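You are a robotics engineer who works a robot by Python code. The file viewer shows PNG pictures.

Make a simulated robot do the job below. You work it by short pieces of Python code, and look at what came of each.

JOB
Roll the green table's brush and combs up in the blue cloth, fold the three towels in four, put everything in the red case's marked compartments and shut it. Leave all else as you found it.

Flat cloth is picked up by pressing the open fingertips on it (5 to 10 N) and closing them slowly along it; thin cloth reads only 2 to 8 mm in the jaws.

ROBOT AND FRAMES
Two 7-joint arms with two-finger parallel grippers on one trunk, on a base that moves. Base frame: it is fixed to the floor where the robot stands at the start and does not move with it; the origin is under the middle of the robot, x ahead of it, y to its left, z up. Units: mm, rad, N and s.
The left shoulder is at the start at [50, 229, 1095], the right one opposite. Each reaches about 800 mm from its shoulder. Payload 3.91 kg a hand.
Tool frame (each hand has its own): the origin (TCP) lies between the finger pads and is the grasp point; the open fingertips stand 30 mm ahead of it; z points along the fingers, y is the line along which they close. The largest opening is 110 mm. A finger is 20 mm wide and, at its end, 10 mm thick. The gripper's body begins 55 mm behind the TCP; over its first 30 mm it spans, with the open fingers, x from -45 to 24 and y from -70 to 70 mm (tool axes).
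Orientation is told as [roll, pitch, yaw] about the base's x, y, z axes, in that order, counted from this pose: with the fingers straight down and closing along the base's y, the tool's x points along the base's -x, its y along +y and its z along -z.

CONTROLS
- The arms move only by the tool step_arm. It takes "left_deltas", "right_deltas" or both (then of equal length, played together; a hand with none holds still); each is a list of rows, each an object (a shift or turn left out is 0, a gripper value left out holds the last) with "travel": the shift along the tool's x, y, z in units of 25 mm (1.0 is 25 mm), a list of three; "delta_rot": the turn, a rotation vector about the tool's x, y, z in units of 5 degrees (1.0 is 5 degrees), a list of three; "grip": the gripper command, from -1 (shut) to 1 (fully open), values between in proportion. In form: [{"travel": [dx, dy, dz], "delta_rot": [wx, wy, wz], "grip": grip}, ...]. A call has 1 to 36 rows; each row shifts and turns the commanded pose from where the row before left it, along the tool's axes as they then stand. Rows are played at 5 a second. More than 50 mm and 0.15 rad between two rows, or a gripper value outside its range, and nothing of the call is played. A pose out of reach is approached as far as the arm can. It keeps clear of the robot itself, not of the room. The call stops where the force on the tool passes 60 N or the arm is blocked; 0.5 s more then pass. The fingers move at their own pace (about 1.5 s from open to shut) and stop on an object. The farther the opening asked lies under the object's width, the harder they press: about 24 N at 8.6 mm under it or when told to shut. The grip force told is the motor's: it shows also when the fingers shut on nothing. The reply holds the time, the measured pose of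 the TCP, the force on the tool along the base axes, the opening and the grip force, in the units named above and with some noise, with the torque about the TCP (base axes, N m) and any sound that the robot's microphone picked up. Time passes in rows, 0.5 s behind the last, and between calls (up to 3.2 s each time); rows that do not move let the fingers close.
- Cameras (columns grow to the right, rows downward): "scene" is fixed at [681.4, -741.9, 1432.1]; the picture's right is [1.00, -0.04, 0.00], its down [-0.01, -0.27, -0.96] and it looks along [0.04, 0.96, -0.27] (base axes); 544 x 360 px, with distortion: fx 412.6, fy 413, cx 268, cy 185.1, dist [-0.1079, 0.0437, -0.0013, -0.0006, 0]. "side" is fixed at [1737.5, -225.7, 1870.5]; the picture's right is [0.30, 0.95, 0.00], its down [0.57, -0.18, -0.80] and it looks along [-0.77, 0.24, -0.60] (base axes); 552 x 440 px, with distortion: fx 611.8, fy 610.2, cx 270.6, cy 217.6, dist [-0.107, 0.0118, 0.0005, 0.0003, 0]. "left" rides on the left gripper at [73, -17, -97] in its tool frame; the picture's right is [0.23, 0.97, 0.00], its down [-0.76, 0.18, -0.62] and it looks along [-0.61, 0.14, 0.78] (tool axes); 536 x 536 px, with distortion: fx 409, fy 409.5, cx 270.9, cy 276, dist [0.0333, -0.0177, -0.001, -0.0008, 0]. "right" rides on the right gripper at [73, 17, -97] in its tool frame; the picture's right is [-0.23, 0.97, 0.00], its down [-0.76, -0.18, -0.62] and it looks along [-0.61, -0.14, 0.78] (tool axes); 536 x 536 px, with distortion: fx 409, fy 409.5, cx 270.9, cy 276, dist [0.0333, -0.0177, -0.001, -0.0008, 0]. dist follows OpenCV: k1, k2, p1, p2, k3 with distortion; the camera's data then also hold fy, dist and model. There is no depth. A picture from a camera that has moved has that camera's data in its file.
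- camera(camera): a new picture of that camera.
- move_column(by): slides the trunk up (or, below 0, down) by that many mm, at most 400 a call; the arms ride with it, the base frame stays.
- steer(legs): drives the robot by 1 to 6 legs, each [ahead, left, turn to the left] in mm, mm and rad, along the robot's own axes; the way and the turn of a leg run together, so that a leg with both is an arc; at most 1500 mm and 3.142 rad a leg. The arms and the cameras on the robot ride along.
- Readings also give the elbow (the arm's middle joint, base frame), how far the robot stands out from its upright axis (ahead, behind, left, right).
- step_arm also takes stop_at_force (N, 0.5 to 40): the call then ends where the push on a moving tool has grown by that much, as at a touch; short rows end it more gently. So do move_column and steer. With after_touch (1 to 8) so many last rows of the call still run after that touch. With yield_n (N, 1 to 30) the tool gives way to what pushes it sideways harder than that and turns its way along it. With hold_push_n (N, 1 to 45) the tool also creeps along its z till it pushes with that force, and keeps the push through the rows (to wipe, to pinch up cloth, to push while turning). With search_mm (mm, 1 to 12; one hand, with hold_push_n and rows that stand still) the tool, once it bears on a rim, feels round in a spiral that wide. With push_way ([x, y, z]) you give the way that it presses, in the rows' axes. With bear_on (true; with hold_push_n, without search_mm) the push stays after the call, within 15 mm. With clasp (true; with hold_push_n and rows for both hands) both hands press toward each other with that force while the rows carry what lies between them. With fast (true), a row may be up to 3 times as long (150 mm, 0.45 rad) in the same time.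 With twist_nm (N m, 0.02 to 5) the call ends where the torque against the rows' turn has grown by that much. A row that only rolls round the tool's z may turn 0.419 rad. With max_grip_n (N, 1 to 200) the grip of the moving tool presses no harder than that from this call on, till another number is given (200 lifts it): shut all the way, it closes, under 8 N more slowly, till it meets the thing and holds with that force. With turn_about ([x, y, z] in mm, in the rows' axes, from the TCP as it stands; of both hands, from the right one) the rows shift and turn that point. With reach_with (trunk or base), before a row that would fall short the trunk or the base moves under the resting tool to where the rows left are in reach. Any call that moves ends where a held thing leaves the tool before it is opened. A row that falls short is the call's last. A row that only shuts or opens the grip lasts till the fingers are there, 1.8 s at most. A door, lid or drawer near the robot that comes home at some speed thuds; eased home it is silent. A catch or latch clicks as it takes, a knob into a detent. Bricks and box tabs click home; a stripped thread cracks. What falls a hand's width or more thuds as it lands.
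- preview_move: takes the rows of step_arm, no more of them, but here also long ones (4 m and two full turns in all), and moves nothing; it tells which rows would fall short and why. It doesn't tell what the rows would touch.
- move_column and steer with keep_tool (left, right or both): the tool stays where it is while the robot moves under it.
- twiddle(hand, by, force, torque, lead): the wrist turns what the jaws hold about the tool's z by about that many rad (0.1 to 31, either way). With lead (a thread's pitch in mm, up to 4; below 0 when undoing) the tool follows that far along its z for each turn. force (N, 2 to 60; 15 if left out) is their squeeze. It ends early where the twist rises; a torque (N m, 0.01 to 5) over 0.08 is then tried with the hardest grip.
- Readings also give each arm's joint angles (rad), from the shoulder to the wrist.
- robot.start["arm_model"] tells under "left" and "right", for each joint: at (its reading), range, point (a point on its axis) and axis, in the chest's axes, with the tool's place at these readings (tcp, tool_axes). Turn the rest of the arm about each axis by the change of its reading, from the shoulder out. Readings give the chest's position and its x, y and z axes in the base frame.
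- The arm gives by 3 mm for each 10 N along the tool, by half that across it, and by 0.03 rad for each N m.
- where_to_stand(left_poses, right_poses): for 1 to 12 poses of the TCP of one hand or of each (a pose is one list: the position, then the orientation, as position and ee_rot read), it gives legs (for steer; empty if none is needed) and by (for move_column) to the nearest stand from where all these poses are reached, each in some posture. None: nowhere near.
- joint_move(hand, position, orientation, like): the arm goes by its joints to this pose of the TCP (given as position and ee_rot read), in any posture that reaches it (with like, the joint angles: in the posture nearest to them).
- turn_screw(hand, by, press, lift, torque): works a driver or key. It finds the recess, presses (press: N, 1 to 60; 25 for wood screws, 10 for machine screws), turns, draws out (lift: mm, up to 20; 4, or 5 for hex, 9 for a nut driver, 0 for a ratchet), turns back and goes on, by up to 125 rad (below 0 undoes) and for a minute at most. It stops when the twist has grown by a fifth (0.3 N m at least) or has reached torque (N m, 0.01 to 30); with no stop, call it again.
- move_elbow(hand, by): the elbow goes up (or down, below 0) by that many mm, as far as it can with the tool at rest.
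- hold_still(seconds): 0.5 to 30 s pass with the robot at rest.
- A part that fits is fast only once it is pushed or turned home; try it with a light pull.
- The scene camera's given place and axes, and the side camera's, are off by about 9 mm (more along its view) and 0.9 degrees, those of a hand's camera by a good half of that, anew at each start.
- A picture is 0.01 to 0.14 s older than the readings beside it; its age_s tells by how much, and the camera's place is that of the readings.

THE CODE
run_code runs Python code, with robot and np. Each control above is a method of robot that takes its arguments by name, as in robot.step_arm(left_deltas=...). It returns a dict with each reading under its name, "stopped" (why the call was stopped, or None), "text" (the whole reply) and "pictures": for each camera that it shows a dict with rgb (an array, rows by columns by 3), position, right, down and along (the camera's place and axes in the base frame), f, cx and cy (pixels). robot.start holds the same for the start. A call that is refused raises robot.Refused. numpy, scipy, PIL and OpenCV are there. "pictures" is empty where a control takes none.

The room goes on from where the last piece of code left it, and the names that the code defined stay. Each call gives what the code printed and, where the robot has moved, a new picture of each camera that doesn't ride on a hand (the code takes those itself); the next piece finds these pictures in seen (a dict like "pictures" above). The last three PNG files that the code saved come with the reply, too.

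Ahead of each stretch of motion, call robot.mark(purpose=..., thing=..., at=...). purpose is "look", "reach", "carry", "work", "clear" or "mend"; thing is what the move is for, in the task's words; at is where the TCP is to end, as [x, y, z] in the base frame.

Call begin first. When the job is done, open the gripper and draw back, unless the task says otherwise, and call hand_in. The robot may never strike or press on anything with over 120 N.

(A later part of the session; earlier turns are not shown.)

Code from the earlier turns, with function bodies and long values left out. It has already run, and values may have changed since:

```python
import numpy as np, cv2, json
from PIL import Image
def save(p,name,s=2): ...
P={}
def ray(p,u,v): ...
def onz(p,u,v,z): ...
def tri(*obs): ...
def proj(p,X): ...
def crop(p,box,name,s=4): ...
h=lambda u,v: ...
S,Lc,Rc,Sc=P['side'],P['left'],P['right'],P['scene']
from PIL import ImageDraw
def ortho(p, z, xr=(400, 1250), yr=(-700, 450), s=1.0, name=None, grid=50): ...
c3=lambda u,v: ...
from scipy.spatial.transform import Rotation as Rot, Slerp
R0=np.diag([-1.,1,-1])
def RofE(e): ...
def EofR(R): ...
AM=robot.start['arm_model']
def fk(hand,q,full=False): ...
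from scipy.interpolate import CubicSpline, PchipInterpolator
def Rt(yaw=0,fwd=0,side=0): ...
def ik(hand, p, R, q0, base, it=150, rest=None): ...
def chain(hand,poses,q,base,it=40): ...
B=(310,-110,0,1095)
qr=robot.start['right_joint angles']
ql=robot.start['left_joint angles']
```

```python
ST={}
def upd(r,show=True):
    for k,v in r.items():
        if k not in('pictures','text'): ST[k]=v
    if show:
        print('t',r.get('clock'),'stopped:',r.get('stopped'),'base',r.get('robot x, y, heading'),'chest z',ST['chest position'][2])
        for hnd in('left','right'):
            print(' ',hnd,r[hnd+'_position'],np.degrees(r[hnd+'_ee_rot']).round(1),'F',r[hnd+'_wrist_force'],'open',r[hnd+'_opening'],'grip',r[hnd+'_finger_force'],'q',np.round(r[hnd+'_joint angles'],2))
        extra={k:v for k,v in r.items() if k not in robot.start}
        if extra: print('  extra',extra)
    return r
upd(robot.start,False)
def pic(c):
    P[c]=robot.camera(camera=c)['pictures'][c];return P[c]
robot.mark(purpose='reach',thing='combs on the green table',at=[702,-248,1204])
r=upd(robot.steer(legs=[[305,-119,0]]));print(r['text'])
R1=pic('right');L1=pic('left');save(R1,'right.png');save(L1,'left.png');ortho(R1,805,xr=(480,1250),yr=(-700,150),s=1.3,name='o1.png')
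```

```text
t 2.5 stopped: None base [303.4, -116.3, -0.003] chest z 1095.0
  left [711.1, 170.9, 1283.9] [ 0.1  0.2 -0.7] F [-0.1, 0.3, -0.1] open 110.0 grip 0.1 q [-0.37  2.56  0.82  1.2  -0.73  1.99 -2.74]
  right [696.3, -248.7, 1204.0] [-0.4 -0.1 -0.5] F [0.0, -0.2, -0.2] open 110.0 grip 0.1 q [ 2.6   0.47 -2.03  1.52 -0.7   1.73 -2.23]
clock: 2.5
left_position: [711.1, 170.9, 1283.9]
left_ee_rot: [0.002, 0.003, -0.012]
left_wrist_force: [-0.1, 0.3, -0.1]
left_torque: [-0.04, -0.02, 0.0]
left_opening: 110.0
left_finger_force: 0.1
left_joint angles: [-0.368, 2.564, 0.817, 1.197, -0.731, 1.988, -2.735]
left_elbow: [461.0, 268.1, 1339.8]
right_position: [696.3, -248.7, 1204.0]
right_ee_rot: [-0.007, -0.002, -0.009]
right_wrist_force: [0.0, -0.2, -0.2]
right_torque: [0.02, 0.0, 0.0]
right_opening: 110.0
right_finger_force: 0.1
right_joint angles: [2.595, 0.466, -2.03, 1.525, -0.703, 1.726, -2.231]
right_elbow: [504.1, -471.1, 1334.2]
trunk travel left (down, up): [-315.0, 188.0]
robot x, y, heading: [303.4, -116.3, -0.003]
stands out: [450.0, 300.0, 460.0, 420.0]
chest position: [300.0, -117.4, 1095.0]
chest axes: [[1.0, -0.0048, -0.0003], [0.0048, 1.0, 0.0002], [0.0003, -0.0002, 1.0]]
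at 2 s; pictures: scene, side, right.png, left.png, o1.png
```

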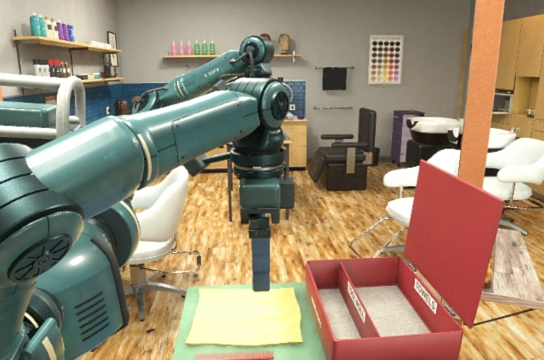

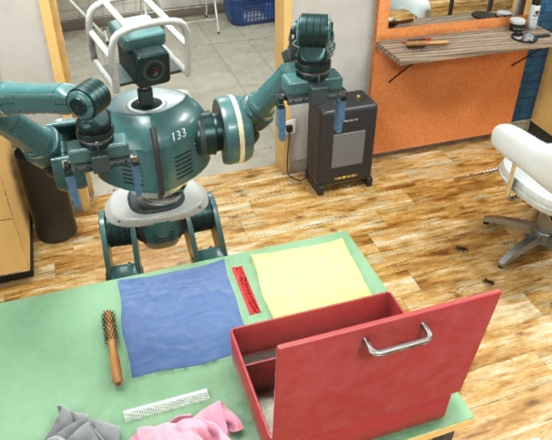

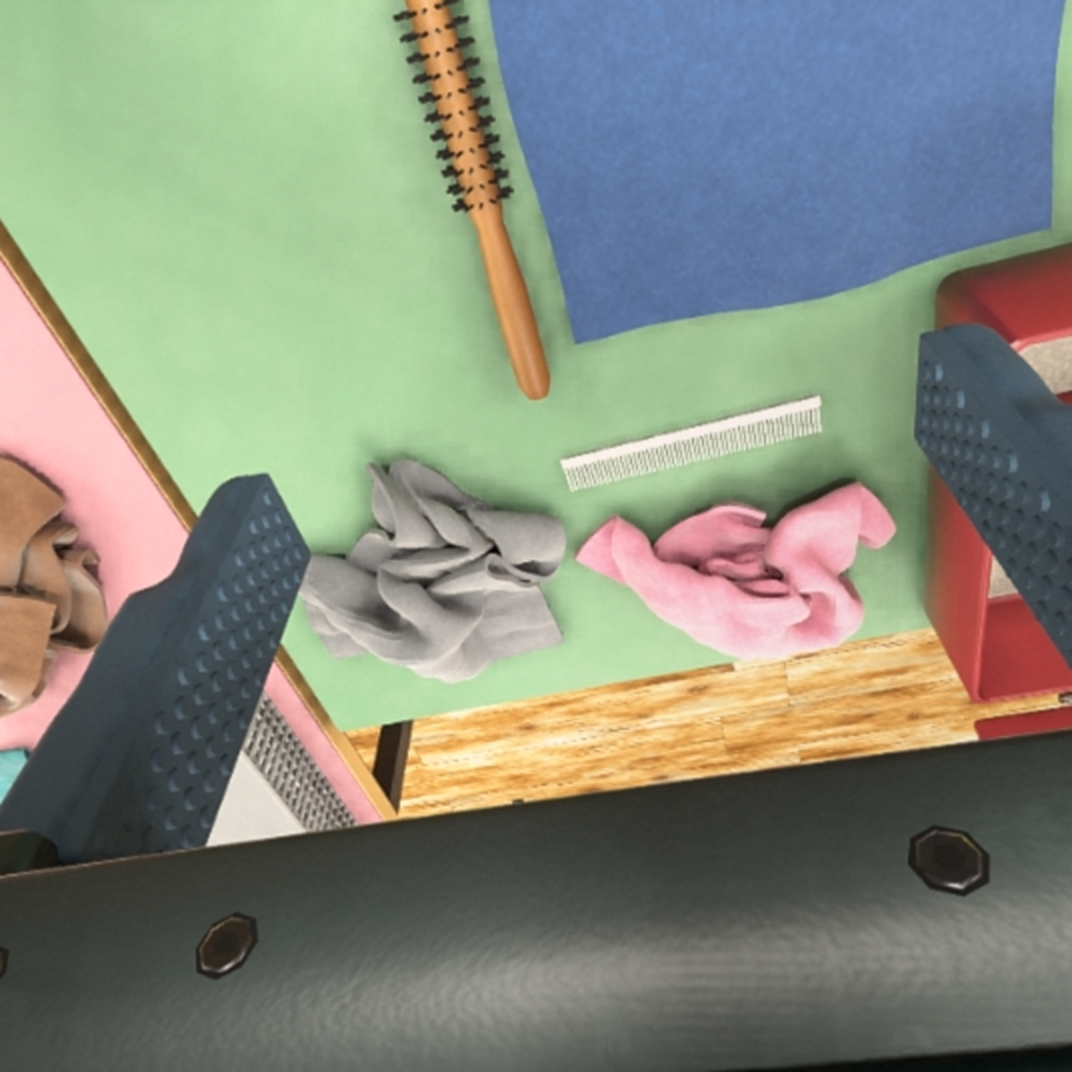

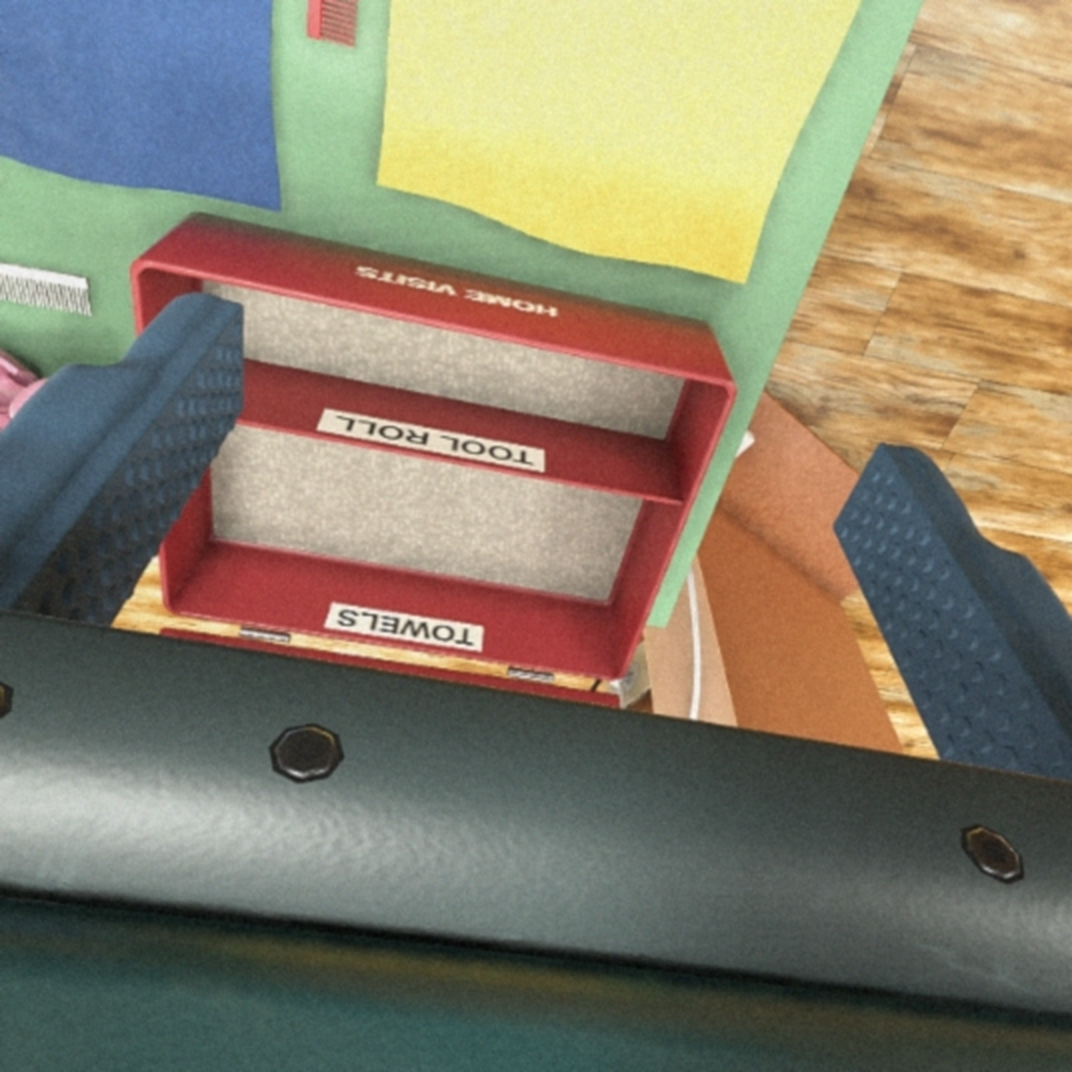

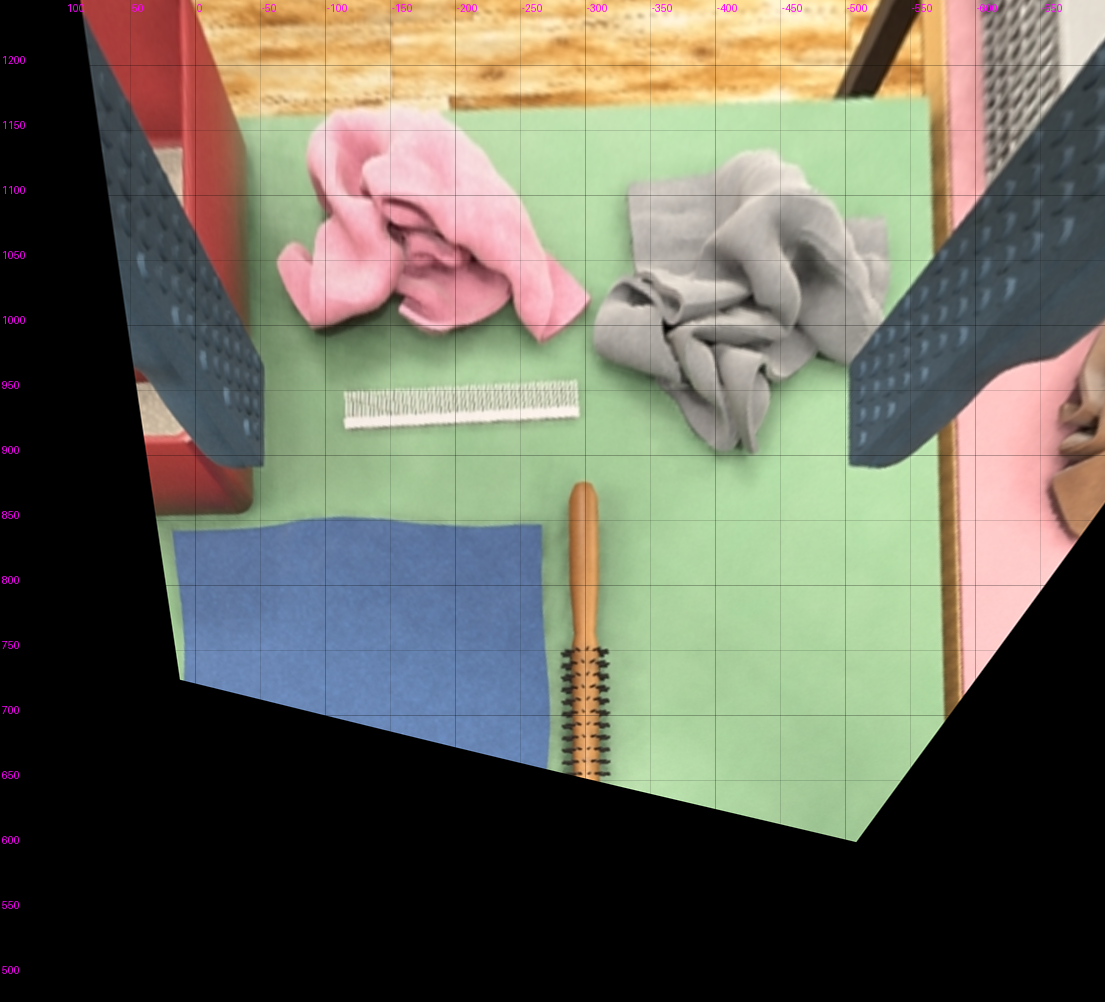

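```python
print('white comb near-left',tri((Rc,*h(696,712)),(R1,*h(820,397)),(L1,*h(86,280))),tri((Rc,*h(696,712)),(R1,*h(820,397))))
print('white comb near-right',tri((Rc,*h(508,746)),(R1,*h(561,462))))
print('blue far-right',tri((Rc,*h(514,682)),(R1,*h(576,344))))
print('blue far-left',tri((Rc,*h(843,626)),(R1,*h(1051,229))),tri((L1,*h(280,211)),(R1,*h(1051,229))))
print('brush end',tri((Rc,*h(485,714)),(R1,*h(535,388)),(S,*h(236,762))))
print('brush tip',tri((Rc,*h(404,525)),(S,*h(217,632))))
print('yellow far-right',tri((Lc,*h(201,514)),(L1,*h(378,185))),'far-left',tri((Lc,*h(498,574)),(L1,*h(747,284))))
for n,uv in dict(nl=(735,384),nr=(133,264),fl=(624,678),fr=(165,612),dl=(686,501),dr=(240,423)).items(): print(n,onz(L1,*h(*uv),903).round())
print('case nl',tri((Lc,*h(474,672)),(L1,*h(735,384))))
crop(R1,(150,200,460,360),'a.png',4)
ortho(L1,803,xr=(650,1250),yr=(-150,450),s=1.6,name='o1.png')
ortho(L1,903,xr=(650,1250),yr=(-150,450),s=1.6,name='o2.png')
```

```text
white comb near-left (array([ 916.5, -113.2,  809.4]), [2.3, 3.7, 4.5]) (array([ 922.6, -113.2,  805.8]), [1.6, 1.6])
white comb near-right (array([ 930.8, -293.3,  807.4]), [1.2, 1.2])
blue far-right (array([ 846.4, -264.9,  806.7]), [0.6, 0.6])
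blue far-left (array([843.7,  19.4, 803.7]), [0.6, 0.6]) (array([839.6,  18.1, 804.6]), [3.2, 3.2])
brush end (array([ 860.2, -294.1,  826.6]), [0.4, 1.7, 1.3])
brush tip (array([ 651.4, -295.2,  818.8]), [1.7, 1.7])
yellow far-right (array([804.1,  80.5, 807.1]), [1.3, 1.3]) far-left (array([813. , 341.2, 808.8]), [1.2, 1.2])
nl [847. 328. 903.]
nr [851. -40. 903.]
fl [1125.  334.  903.]
fr [1130.  -40.  903.]
dl [940. 327. 903.]
dr [944.  19. 903.]
case nl (array([849.4, 330. , 897.8]), [0.3, 0.3])
at 2 s; pictures: a.png, o1.png, o2.png
```

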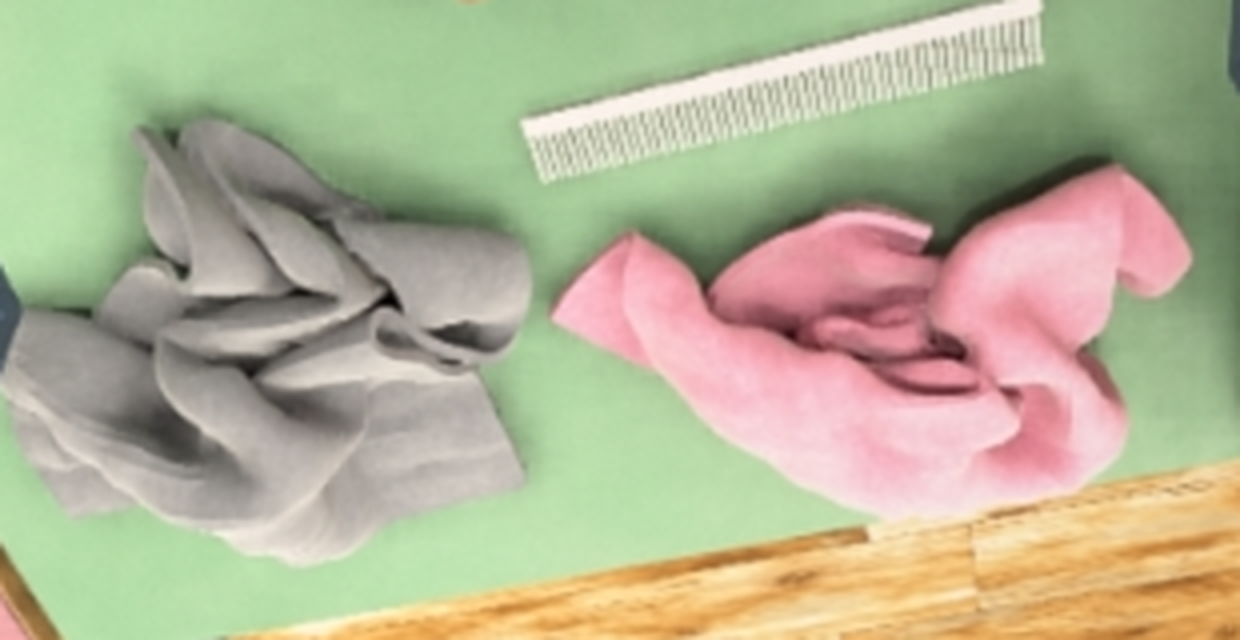

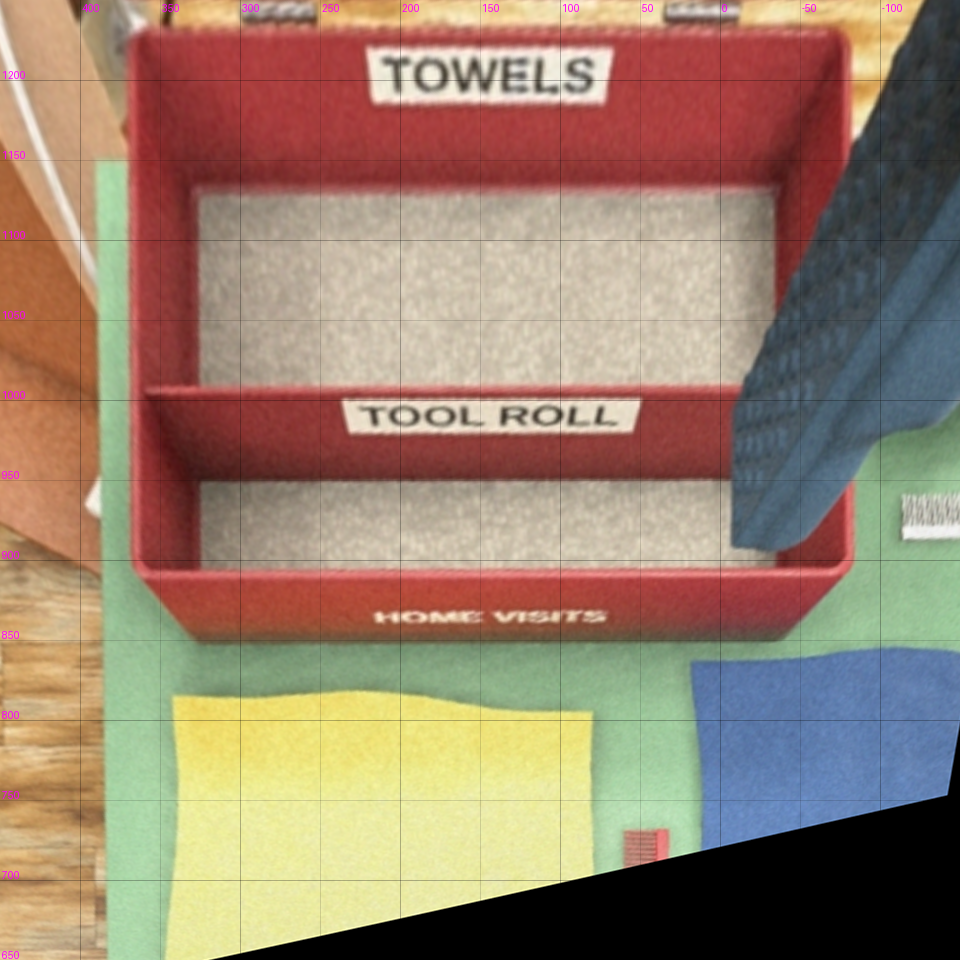

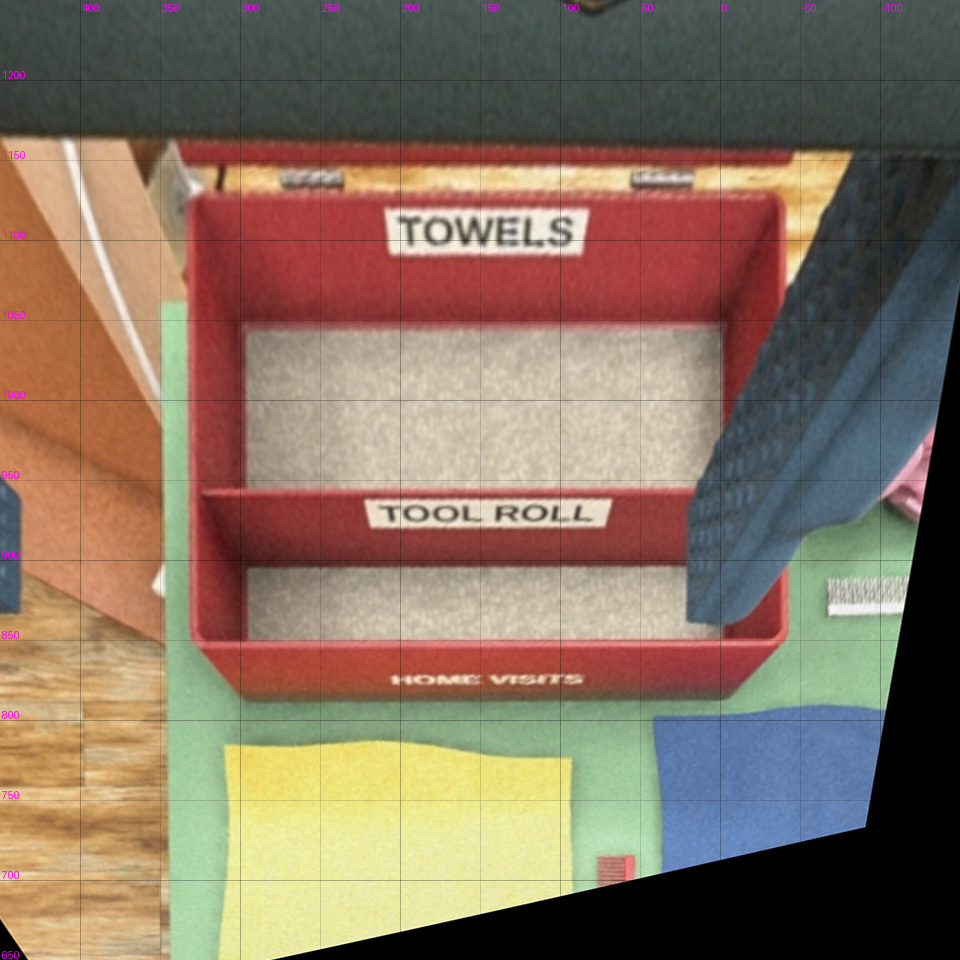

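```python
def cur(hand): return np.array(ST[hand+'_position'],float),RofE(ST[hand+'_ee_rot'])
def G(mm): return float(np.clip(mm/55.-1,-1,1))
def rows_from(hand,poses,grips=None,start=None):
    p,R=start or cur(hand);rows=[]
    for i,(p2,R2) in enumerate(poses):
        row={'travel':(R.T@(np.array(p2,float)-p)/25).tolist(),'delta_rot':(np.degrees(Rot.from_matrix(R.T@R2).as_rotvec())/5).tolist()}
        if grips is not None and grips[i] is not None: row['grip']=grips[i]
        rows.append(row);p,R=np.array(p2,float),R2
    return rows
def dense(hand,wps,start=None,N=400):
    """smooth path through waypoints [(pos,R)], parameter = waypoint index"""
    p,R=start or cur(hand)
    ps=np.array([p]+[np.array(w[0],float) for w in wps]);Rs=[R]
    for w in wps: Rs.append(Rs[-1] if w[1] is None else w[1])
    return ps,Rs
def plan(paths,v=40,w=0.13,n=None,starts={}):
    """paths: {hand:[(pos,R,opening or None),...]} same number of waypoints; returns {hand:(poses,grips)}"""
    D={hh:dense(hh,wp,starts.get(hh)) for hh,wp in paths.items()}
    K=len(next(iter(paths.values())))
    seg=np.zeros(K)
    for hh,(ps,Rs) in D.items():
        for k in range(K):
            seg[k]=max(seg[k],np.linalg.norm(ps[k+1]-ps[k])/v,Rot.from_matrix(Rs[k].T@Rs[k+1]).magnitude()/w,0.05)
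    T=np.r_[0,np.cumsum(seg)]
    F={}
    for hh,(ps,Rs) in D.items():
        F[hh]=(PchipInterpolator(T,ps) if K>1 else (lambda t,ps=ps:ps[0]+np.outer(t/T[-1],ps[1]-ps[0])),Slerp(T,Rot.from_matrix(np.array(Rs))))
    m=n or max(2,int(np.ceil(T[-1]))+1)
    while True:
        wt=np.ones(m)
        if m>=3: wt[0]=0.6;wt[-1]=0.45
        if m>=7: wt[-2]=0.8
        t=np.minimum(np.cumsum(wt)/wt.sum()*T[-1],T[-1]);out={};ok=True
        for hh in paths:
            pp=F[hh][0](t);RR=F[hh][1](t).as_matrix()
            a=np.vstack([D[hh][0][:1],pp]);b=[D[hh][1][0]]+list(RR)
            if np.linalg.norm(np.diff(a,axis=0),axis=1).max()>49 or max(Rot.from_matrix(b[i].T@b[i+1]).magnitude() for i in range(m))>0.147: ok=False
            gs=[]
            for ti in t:
                k=min(K-1,int(np.searchsorted(T,ti-1e-9)-1));wp=paths[hh][max(k,0)]
                gs.append(G(wp[2]) if len(wp)>2 and wp[2] is not None else None)
            out[hh]=(list(zip(pp,RR)),gs)
        if ok: return out
        m+=1
def mk(paths,**k):
    pl=plan(paths,**k);return {hh+'_deltas':rows_from(hh,*pl[hh]) for hh in pl}
def prev(paths,**k):
    a=mk(paths,**k);n=len(next(iter(a.values())))
    r=robot.preview_move(**a);print(n,'rows:',r['text']);return r
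def go(paths,v=40,w=0.13,n=None,hold=0,**kw):
    a=mk(paths,v=v,w=w,n=n)
    for key in a: a[key]=a[key]+[{} for _ in range(hold)]
    r=robot.step_arm(**a,**kw);upd(r)
    for hh in paths:
        print('  miss',hh,(np.array(r[hh+'_position'])-np.array(paths[hh][-1][0])).round(1))
    return r
def base(): return (ST['chest position'][0],ST['chest position'][1],ST['robot x, y, heading'][2],ST['chest position'][2])
qg,e,a,el=ik('left',[642,47,930],Rt(0),[1.89,0.84,-1.75,2.26,-1.37,1.49,-1.75],base());print(qg,e,a)
q0=np.array(ST['left_joint angles'])
for s in np.linspace(0,1,9):
    T,RT,pts,ax=fk('left',q0+(qg-q0)*s,True);b=np.array([base()[0],base()[1],base()[3]]);print((T+b).round(),(pts[3]+b).round(),(pts[5]+b).round())
prev({'right':[([935,-235,930],Rt(-88),44),([940,-235,835],Rt(-88))]})
```

```text
[ 1.78553458  0.87478921 -1.71278201  2.24938392 -1.44913151  1.50343824 -1.7779571 ] 3.8553082408300657e-13 7.28714876500246e-14
[ 710.  173. 1284.] [ 459.  269. 1340.] [ 710.  172. 1474.]
[ 669.  290. 1264.] [ 390.  325. 1317.] [ 656.  293. 1454.]
[ 631.  368. 1201.] [ 340.  370. 1266.] [ 615.  386. 1389.]
[ 619.  389. 1113.] [ 323.  403. 1200.] [ 606.  429. 1298.]
[ 636.  353. 1030.] [ 339.  419. 1135.] [ 630.  413. 1211.]
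[662. 274. 976.] [ 386.  420. 1088.] [ 669.  343. 1153.]
[676. 178. 951.] [ 449.  405. 1072.] [ 692.  239. 1131.]
[667.  95. 941.] [ 512.  377. 1090.] [ 682.  131. 1127.]
[642.  48. 930.] [ 560.  337. 1138.] [ 641.   48. 1120.]
16 rows: every row is in reach
at 2 s; pictures: scene, side
```

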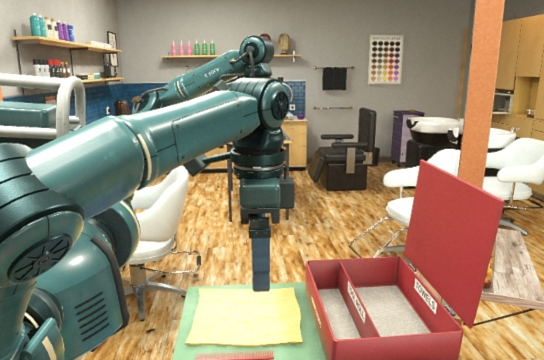

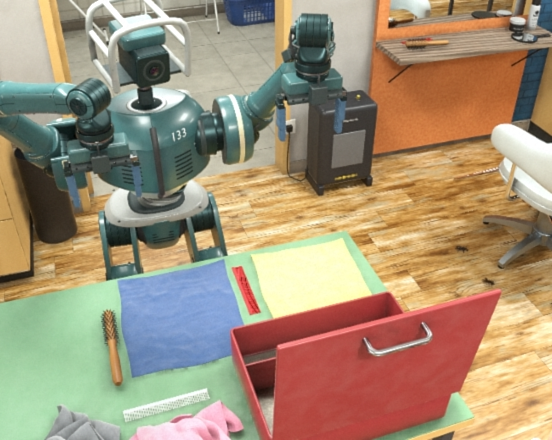

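```python
robot.mark(purpose='reach',thing='red comb',at=[642,47,920])
try:
    r=upd(robot.joint_move(hand='left',position=[642,47,920],orientation=[0,0,0],like=qg.tolist()))
except robot.Refused as e: print('refused',e)
robot.mark(purpose='reach',thing='white comb',at=[938,-225,900])
r=go({'right':[([900,-230,990],Rt(-70),48),([938,-225,900],Rt(-88),48)]})
R2=pic('right');L2=pic('left');save(R2,'right.png');save(L2,'left.png')
```

```text
t 7.3 stopped: None base [303.9, -116.5, -0.003] chest z 1094.2
  left [643.2, 46.8, 920.0] [-0.3  0.  -0.1] F [0.0, -0.2, -0.2] open 110.0 grip 0.0 q [ 1.74  0.88 -1.7   2.25 -1.48  1.5  -1.78]
  right [696.7, -248.7, 1204.2] [-0.4 -0.1 -0.5] F [-0.1, -0.2, 0.1] open 110.0 grip 0.0 q [ 2.6   0.47 -2.03  1.52 -0.7   1.73 -2.23]
t 10.3 stopped: None base [303.9, -116.5, -0.003] chest z 1095.5
  left [642.7, 46.7, 920.2] [-0.3  0.1 -0.1] F [-0.1, -0.1, -0.2] open 110.0 grip 0.1 q [ 1.73  0.88 -1.7   2.25 -1.49  1.5  -1.78]
  right [938.0, -225.4, 899.8] [ -0.1  -0.2 -88. ] F [0.1, 0.0, 0.1] open 48.2 grip 0.0 q [ 1.7  -0.01 -2.16  0.49 -0.98  1.42 -1.2 ]
  extra {"right joints allow a turn about the tool's z of": [4.189, -1.745]}
  miss right [ 0.  -0.4 -0.2]
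at 10 s; pictures: scene, side, right.png, left.png
```

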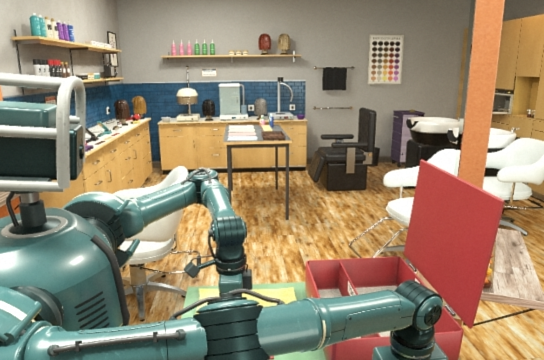

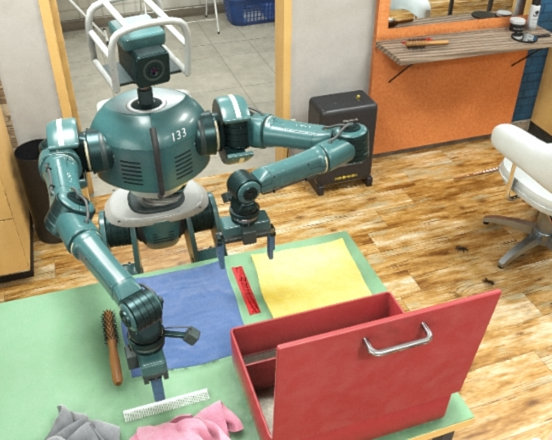

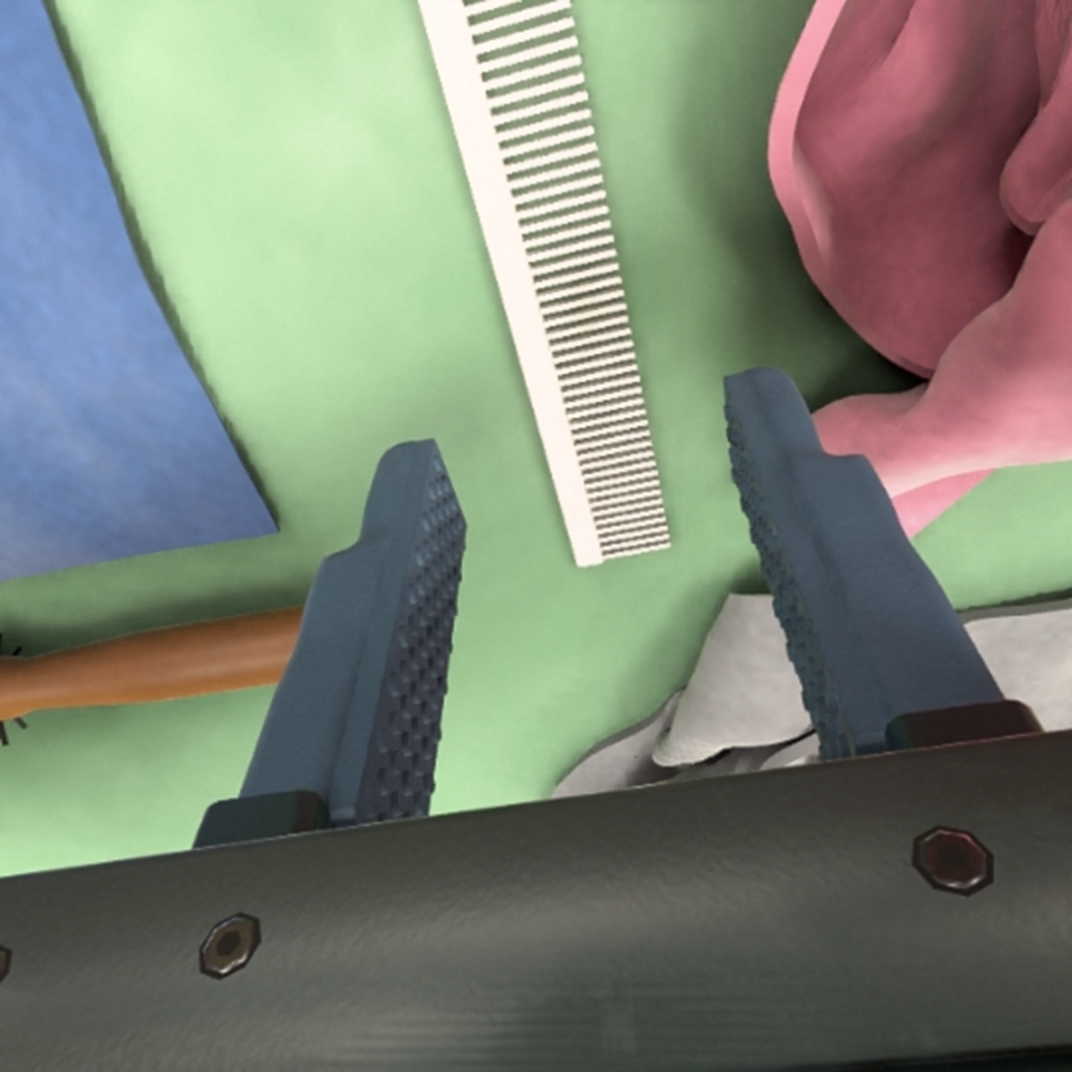

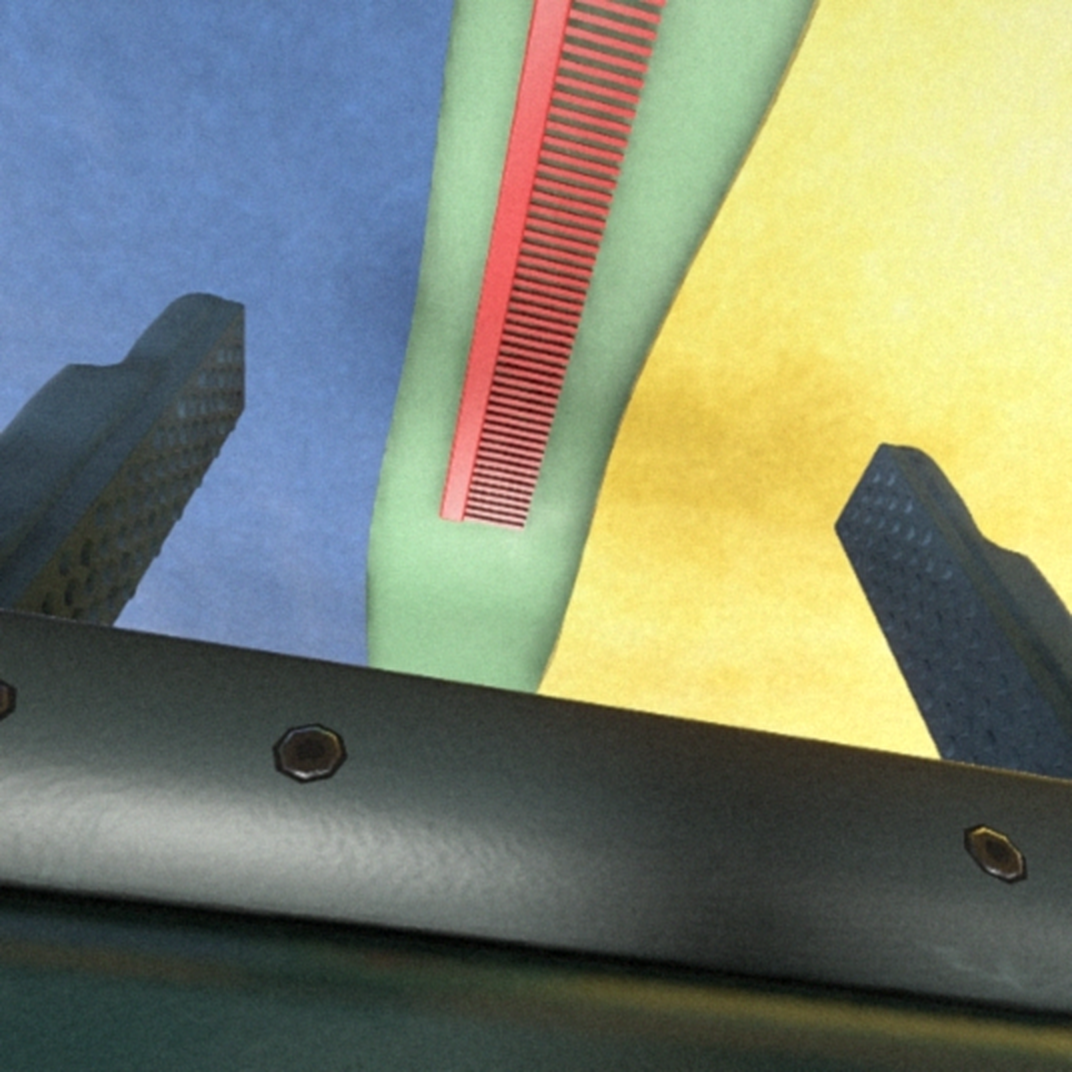

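```python
print('white spine end',tri((R2,*h(579,568)),(R1,*h(561,462))),'teeth end',tri((R2,*h(670,546)),(R1,*h(572,491))))
print('blue corner',tri((R2,*h(277,532)),(R1,*h(576,344))))
print('red spine end',tri((L2,*h(441,517)),(L1,*h(307,38))),'teeth',tri((L2,*h(526,528)),(L1,*h(354,46))))
for z in (804,808):
    print(z,[onz(R2,*h(*uv),z).round(1) for uv in [(417,0),(579,568),(570,0),(670,546)]])
    print(z,[onz(L2,*h(*uv),z).round(1) for uv in [(532,0),(441,517),(666,0),(526,528),(414,310),(688,270)]])
def tool2w(hand,x): p,R=cur(hand);return p+np.array(x,float)@R.T
print(proj(R2,tool2w('right',[[10,-24,30],[-10,-24,30],[10,24,30],[-10,24,30]]))*2+.5)
print(proj(L2,tool2w('left',[[10,-55,30],[-10,-55,30],[10,55,30],[-10,55,30]]))*2+.5)
```

```text
white spine end (array([ 930.3, -297.1,  814.9]), [5.2, 5.2]) teeth end (array([ 956.6, -294.5,  814.5]), [5.1, 5.1])
blue corner (array([ 848.3, -270.3,  810.4]), [6.0, 6.0])
red spine end (array([733.9,  31.8, 796.1]), [0.7, 0.7]) teeth (array([731.4,  60.1, 797. ]), [1.0, 1.0])
804 [array([ 924.8, -163.6,  804. ]), array([ 932.1, -311.4,  804. ]), array([ 954. , -169.2,  804. ]), array([ 960.3, -308.1,  804. ])]
804 [array([586.9,  31. , 804. ]), array([727.7,  32.3, 804. ]), array([580.4,  59.1, 804. ]), array([725.7,  60. , 804. ]), array([661.2,  14.9, 804. ]), array([634.1,  83.2, 804. ])]
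808 [array([ 925.3, -163.3,  808. ]), array([ 932.5, -308.1,  808. ]), array([ 953.9, -168.8,  808. ]), array([ 960.2, -304.9,  808. ])]
808 [array([586.6,  30.9, 808. ]), array([724.7,  32.3, 808. ]), array([580.2,  58.6, 808. ]), array([722.7,  59.4, 808. ]), array([659.5,  15.2, 808. ]), array([632.9,  82.2, 808. ])]
[[398.63489158 415.92350688]
 [433.80209535 506.94265869]
 [671.65199056 358.23526226]
 [685.7924187  458.16016665]]
[[224.74247685 319.30311287]
 [225.89707585 425.50558077]
 [850.17173668 453.34440916]
 [803.25411368 538.70978124]]
at 10 s; pictures: none, as the robot has not moved
```

```python
from scipy.optimize import least_squares
def adj(p,d):
    # d: translation(3, camera axes), rotvec(3, deg, camera axes)
    q=dict(p);M=np.array([p['right'],p['down'],p['along']],float).T
    U,_,Vt=np.linalg.svd(M);M=U@Vt
    q['position']=np.array(p['position'])+M@d[:3];M2=M@Rot.from_rotvec(np.radians(d[3:6])).as_matrix()
    q['right'],q['down'],q['along']=M2.T;return q
views={'Rc':(Rc,'right'),'R1':(R1,'right'),'R2':(R2,'right'),'Lc':(Lc,'left'),'L1':(L1,'left'),'L2':(L2,'left'),'S':(S,'side'),'Sc':(Sc,'scene')}
H=lambda u,v:h(u,v)
pts={
'b_nl':{'S':H(450,519),'Lc':H(92,129),'Rc':H(842,239)},
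'b_nr':{'S':H(236,560),'Rc':H(389,351)},
'b_fr':{'S':H(265,754),'Rc':H(514,682),'R1':H(576,344),'R2':H(277,532)},
'b_fl':{'Rc':H(843,626),'R1':H(1051,229),'L1':H(280,211)},
'y_nr':{'S':H(502,508),'Lc':H(209,171),'Rc':H(972,221),'Sc':c3(76,612)},
'y_nl':{'S':H(686,476),'Lc':H(590,274),'Sc':c3(118,445)},
'y_fr':{'Lc':H(201,514),'L1':H(378,185),'Rc':H(927,588),'Sc':c3(427,606)},
'y_fl':{'Lc':H(498,574),'L1':H(747,284),'Sc':c3(401,442)},
't_nl':{'S':H(692,463),'Lc':H(644,226),'Sc':c3(85,441)},
't_fl':{'S':H(946,832),'L1':H(667,627)},
'rc_n':{'S':H(465,535),'Lc':H(119,196),'Rc':H(861,294)},
'rc_f':{'L2':H(441,517),'L1':H(307,38),'Rc':H(860,523),'S':H(499,628)},
'rc_ft':{'L2':H(526,528),'L1':H(354,46),'Rc':H(900,517),'S':H(521,625)},
'w_nl':{'S':H(415,778),'Rc':H(696,712),'R1':H(820,397),'L1':H(86,280)},
'w_nr':{'S':H(247,823),'Rc':H(508,746),'R1':H(561,462),'R2':H(579,568)},
'w_fr':{'R2':H(670,546),'R1':H(572,491),'S':H(251,843)},
'c_nl':{'S':H(779,584),'Sc':c3(441,364),'Lc':H(474,672),'L1':H(735,384)},
'c_nr':{'S':H(461,660),'Sc':c3(522,600),'Rc':H(797,745),'L1':H(133,264)},
'c_fl':{'Sc':c3(720,351),'L1':H(624,678)},
'c_fr':{'Sc':c3(906,568),'L1':H(165,612),'R1':H(976,702)},
'l_l':{'S':H(1001,579),'Sc':c3(785,59)},'l_r':{'S':H(555,692),'Sc':c3(1031,183)},
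}
def tw(p,e,x): return np.array(p)+np.array(x,float)@RofE(e).T
s0=robot.start
fing=[('Rc',tw(s0['right_position'],s0['right_ee_rot'],[[10,-55,30],[-10,-55,30],[10,55,30],[-10,55,30]]),[H(268,474),H(310,551),H(920,335),H(915,437)]),
('R2',tool2w('right',[[10,-24.1,30],[-10,-24.1,30],[10,24.1,30]]),[H(433,438),H(467,524),H(724,378)]),
('L2',tool2w('left',[[10,-55,30],[-10,-55,30],[10,55,30],[-10,55,30]]),[H(243,304),H(243,408),H(884,444),H(834,526)])]
cams=['right','left','side','scene'];vn=list(views);pn=list(pts)
X0=np.array([tri(*[(views[v][0],*uv) for v,uv in pts[n].items()])[0] for n in pn])
def unpack(x): return x[:24].reshape(4,6),x[24:24+3*len(vn)].reshape(-1,3),x[24+3*len(vn):].reshape(-1,3)
def res(x):
    C,O,X=unpack(x);r=[]
    A={v:adj(views[v][0],C[cams.index(views[v][1])]) for v in vn}
    for v,W,uv in fing: r+=list(((proj(A[v],W)-np.array(uv))/1.5).ravel())
    for i,n in enumerate(pn):
        for v,uv in pts[n].items(): r+=list((proj(A[v],X[i]-O[vn.index(v)])[0]-uv)/0.7)
    r+=list((C/np.array([[4,4,4,.4,.4,.4]]*2+[[6,6,9,.6,.6,.6]]*2)).ravel())+list((O/2.0).ravel())
    return np.array(r)
sol=least_squares(res,np.r_[np.zeros(24+3*len(vn)),X0.ravel()],loss='soft_l1')
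C,O,X=unpack(sol.x);print(C.round(2));print(dict(zip(vn,O.round(1).tolist())))
for n,x in zip(pn,X): print(n,x.round(1))
print(np.abs(sol.fun).max(),np.sqrt((sol.fun**2).mean()),sol.fun[:22].round(1))
```

```text
[[ -7.15  -3.63   4.8    0.08  -0.17   0.23]
 [ -3.65   2.5    3.84   0.29  -0.25  -0.27]
 [ -0.81   0.6    1.59  -0.27  -0.3    0.15]
 [  1.22   2.77 -11.9   -0.39   0.46   0.33]]
{'Rc': [-0.2, 0.8, -0.1], 'R1': [-1.3, 0.8, 0.9], 'R2': [0.9, 2.9, -1.4], 'Lc': [-0.0, 0.1, -0.4], 'L1': [-0.8, -1.0, 0.5], 'L2': [1.4, -4.1, 0.6], 'S': [-0.0, -0.1, -0.1], 'Sc': [0.1, -0.4, -0.2]}
b_nl [517.6  13.7 798.7]
b_nr [ 520.  -269.9  803.4]
b_fr [ 842.7 -272.6  801. ]
b_fl [839.9  10.5 800.4]
y_nr [524.8  85.8 801. ]
y_nl [532.8 346.3 802.7]
y_fr [807.1  73.6 804.7]
y_fl [815.6 334.7 804.4]
t_nl [495.9 375.  791.8]
t_fl [1152.   385.1  796.7]
rc_n [555.7  25.6 797. ]
rc_f [735.2  24.3 800. ]
rc_ft [733.6  52.2 799.5]
w_nl [ 918.8 -122.2  800.4]
w_nr [ 926.  -301.8  802.4]
w_fr [ 953.3 -300.1  801. ]
c_nl [851.7 323.9 894.4]
c_nr [856.2 -49.5 897.6]
c_fl [1131.9  328.9  894.6]
c_fr [1132.   -46.3  901.7]
l_l [1169.6  332.7 1189.1]
l_r [1174.6  -47.1 1191.4]
2.923229935885312 0.6338264472202254 [-1.1 -0.2  0.3  2.9 -0.5 -0.2 -0.8  2.   1.5 -1.1  1.3  0.9 -0.3 -1.4  0.4 -1.3  0.2  0.9 -0.1 -0.6 -0.4  1.6]
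at 10 s; pictures: none, as the robot has not moved
```

```python
CAL={c:C[i].copy() for i,c in enumerate(cams)}
def pic(c):
    raw=robot.camera(camera=c)['pictures'][c];q=adj(raw,CAL[c]);q['raw']=raw;q['cam']=c;P[c]=q;return q
def cal(raw,c): q=adj(raw,CAL[c]);q['raw']=raw;q['cam']=c;return q
R2c=cal(R2,'right');L2c=cal(L2,'left');R1c=cal(R1,'right');L1c=cal(L1,'left');Rcc=cal(Rc,'right');Lcc=cal(Lc,'left');Scal=cal(S,'side')
print([onz(R2c,*h(*uv),802).round(1) for uv in [(417,0),(579,568),(570,0),(670,546)]])
print([onz(L2c,*h(*uv),801).round(1) for uv in [(532,0),(441,517),(666,0),(526,528),(414,310),(688,270)]])
robot.mark(purpose='reach',thing='red comb and white comb',at=[644,42,830])
r=go({'left':[([644,42,850],Rt(0),41)],'right':[([937,-218,850],Rt(-87.5),44)]},v=14)
R3=pic('right');L3=pic('left');save(R3,'right.png');save(L3,'left.png')
```

```text
[array([ 918.3, -161.7,  802. ]), array([ 924.8, -306.3,  802. ]), array([ 946.9, -167.4,  802. ]), array([ 952.4, -303.3,  802. ])]
[array([591.4,  26.8, 801. ]), array([732.7,  28.4, 801. ]), array([584.7,  55.1, 801. ]), array([730.5,  56.1, 801. ]), array([666.1,  10.8, 801. ]), array([638.6,  79.3, 801. ])]
t 12.1 stopped: None base [303.9, -116.5, -0.003] chest z 1097.8
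  left [643.5, 42.3, 850.0] [ 0.2  0.  -0.1] F [-0.1, 0.2, -0.1] open 41.2 grip 0.0 q [ 1.6   0.84 -1.81  2.22 -1.7   1.39 -1.74]
  right [937.3, -218.3, 850.7] [ -0.1   0.3 -87.5] F [0.2, -0.1, 0.1] open 44.2 grip 0.1 q [ 1.59 -0.05 -2.16  0.42 -1.    1.36 -1.22]
  extra {"left joints allow a turn about the tool's z of": [1.222, -4.712], "right joints allow a turn about the tool's z of": [4.189, -1.745]}
  miss left [-0.5  0.3  0. ]
  miss right [ 0.3 -0.3  0.7]
at 12 s; pictures: scene, side, right.png, left.png
```

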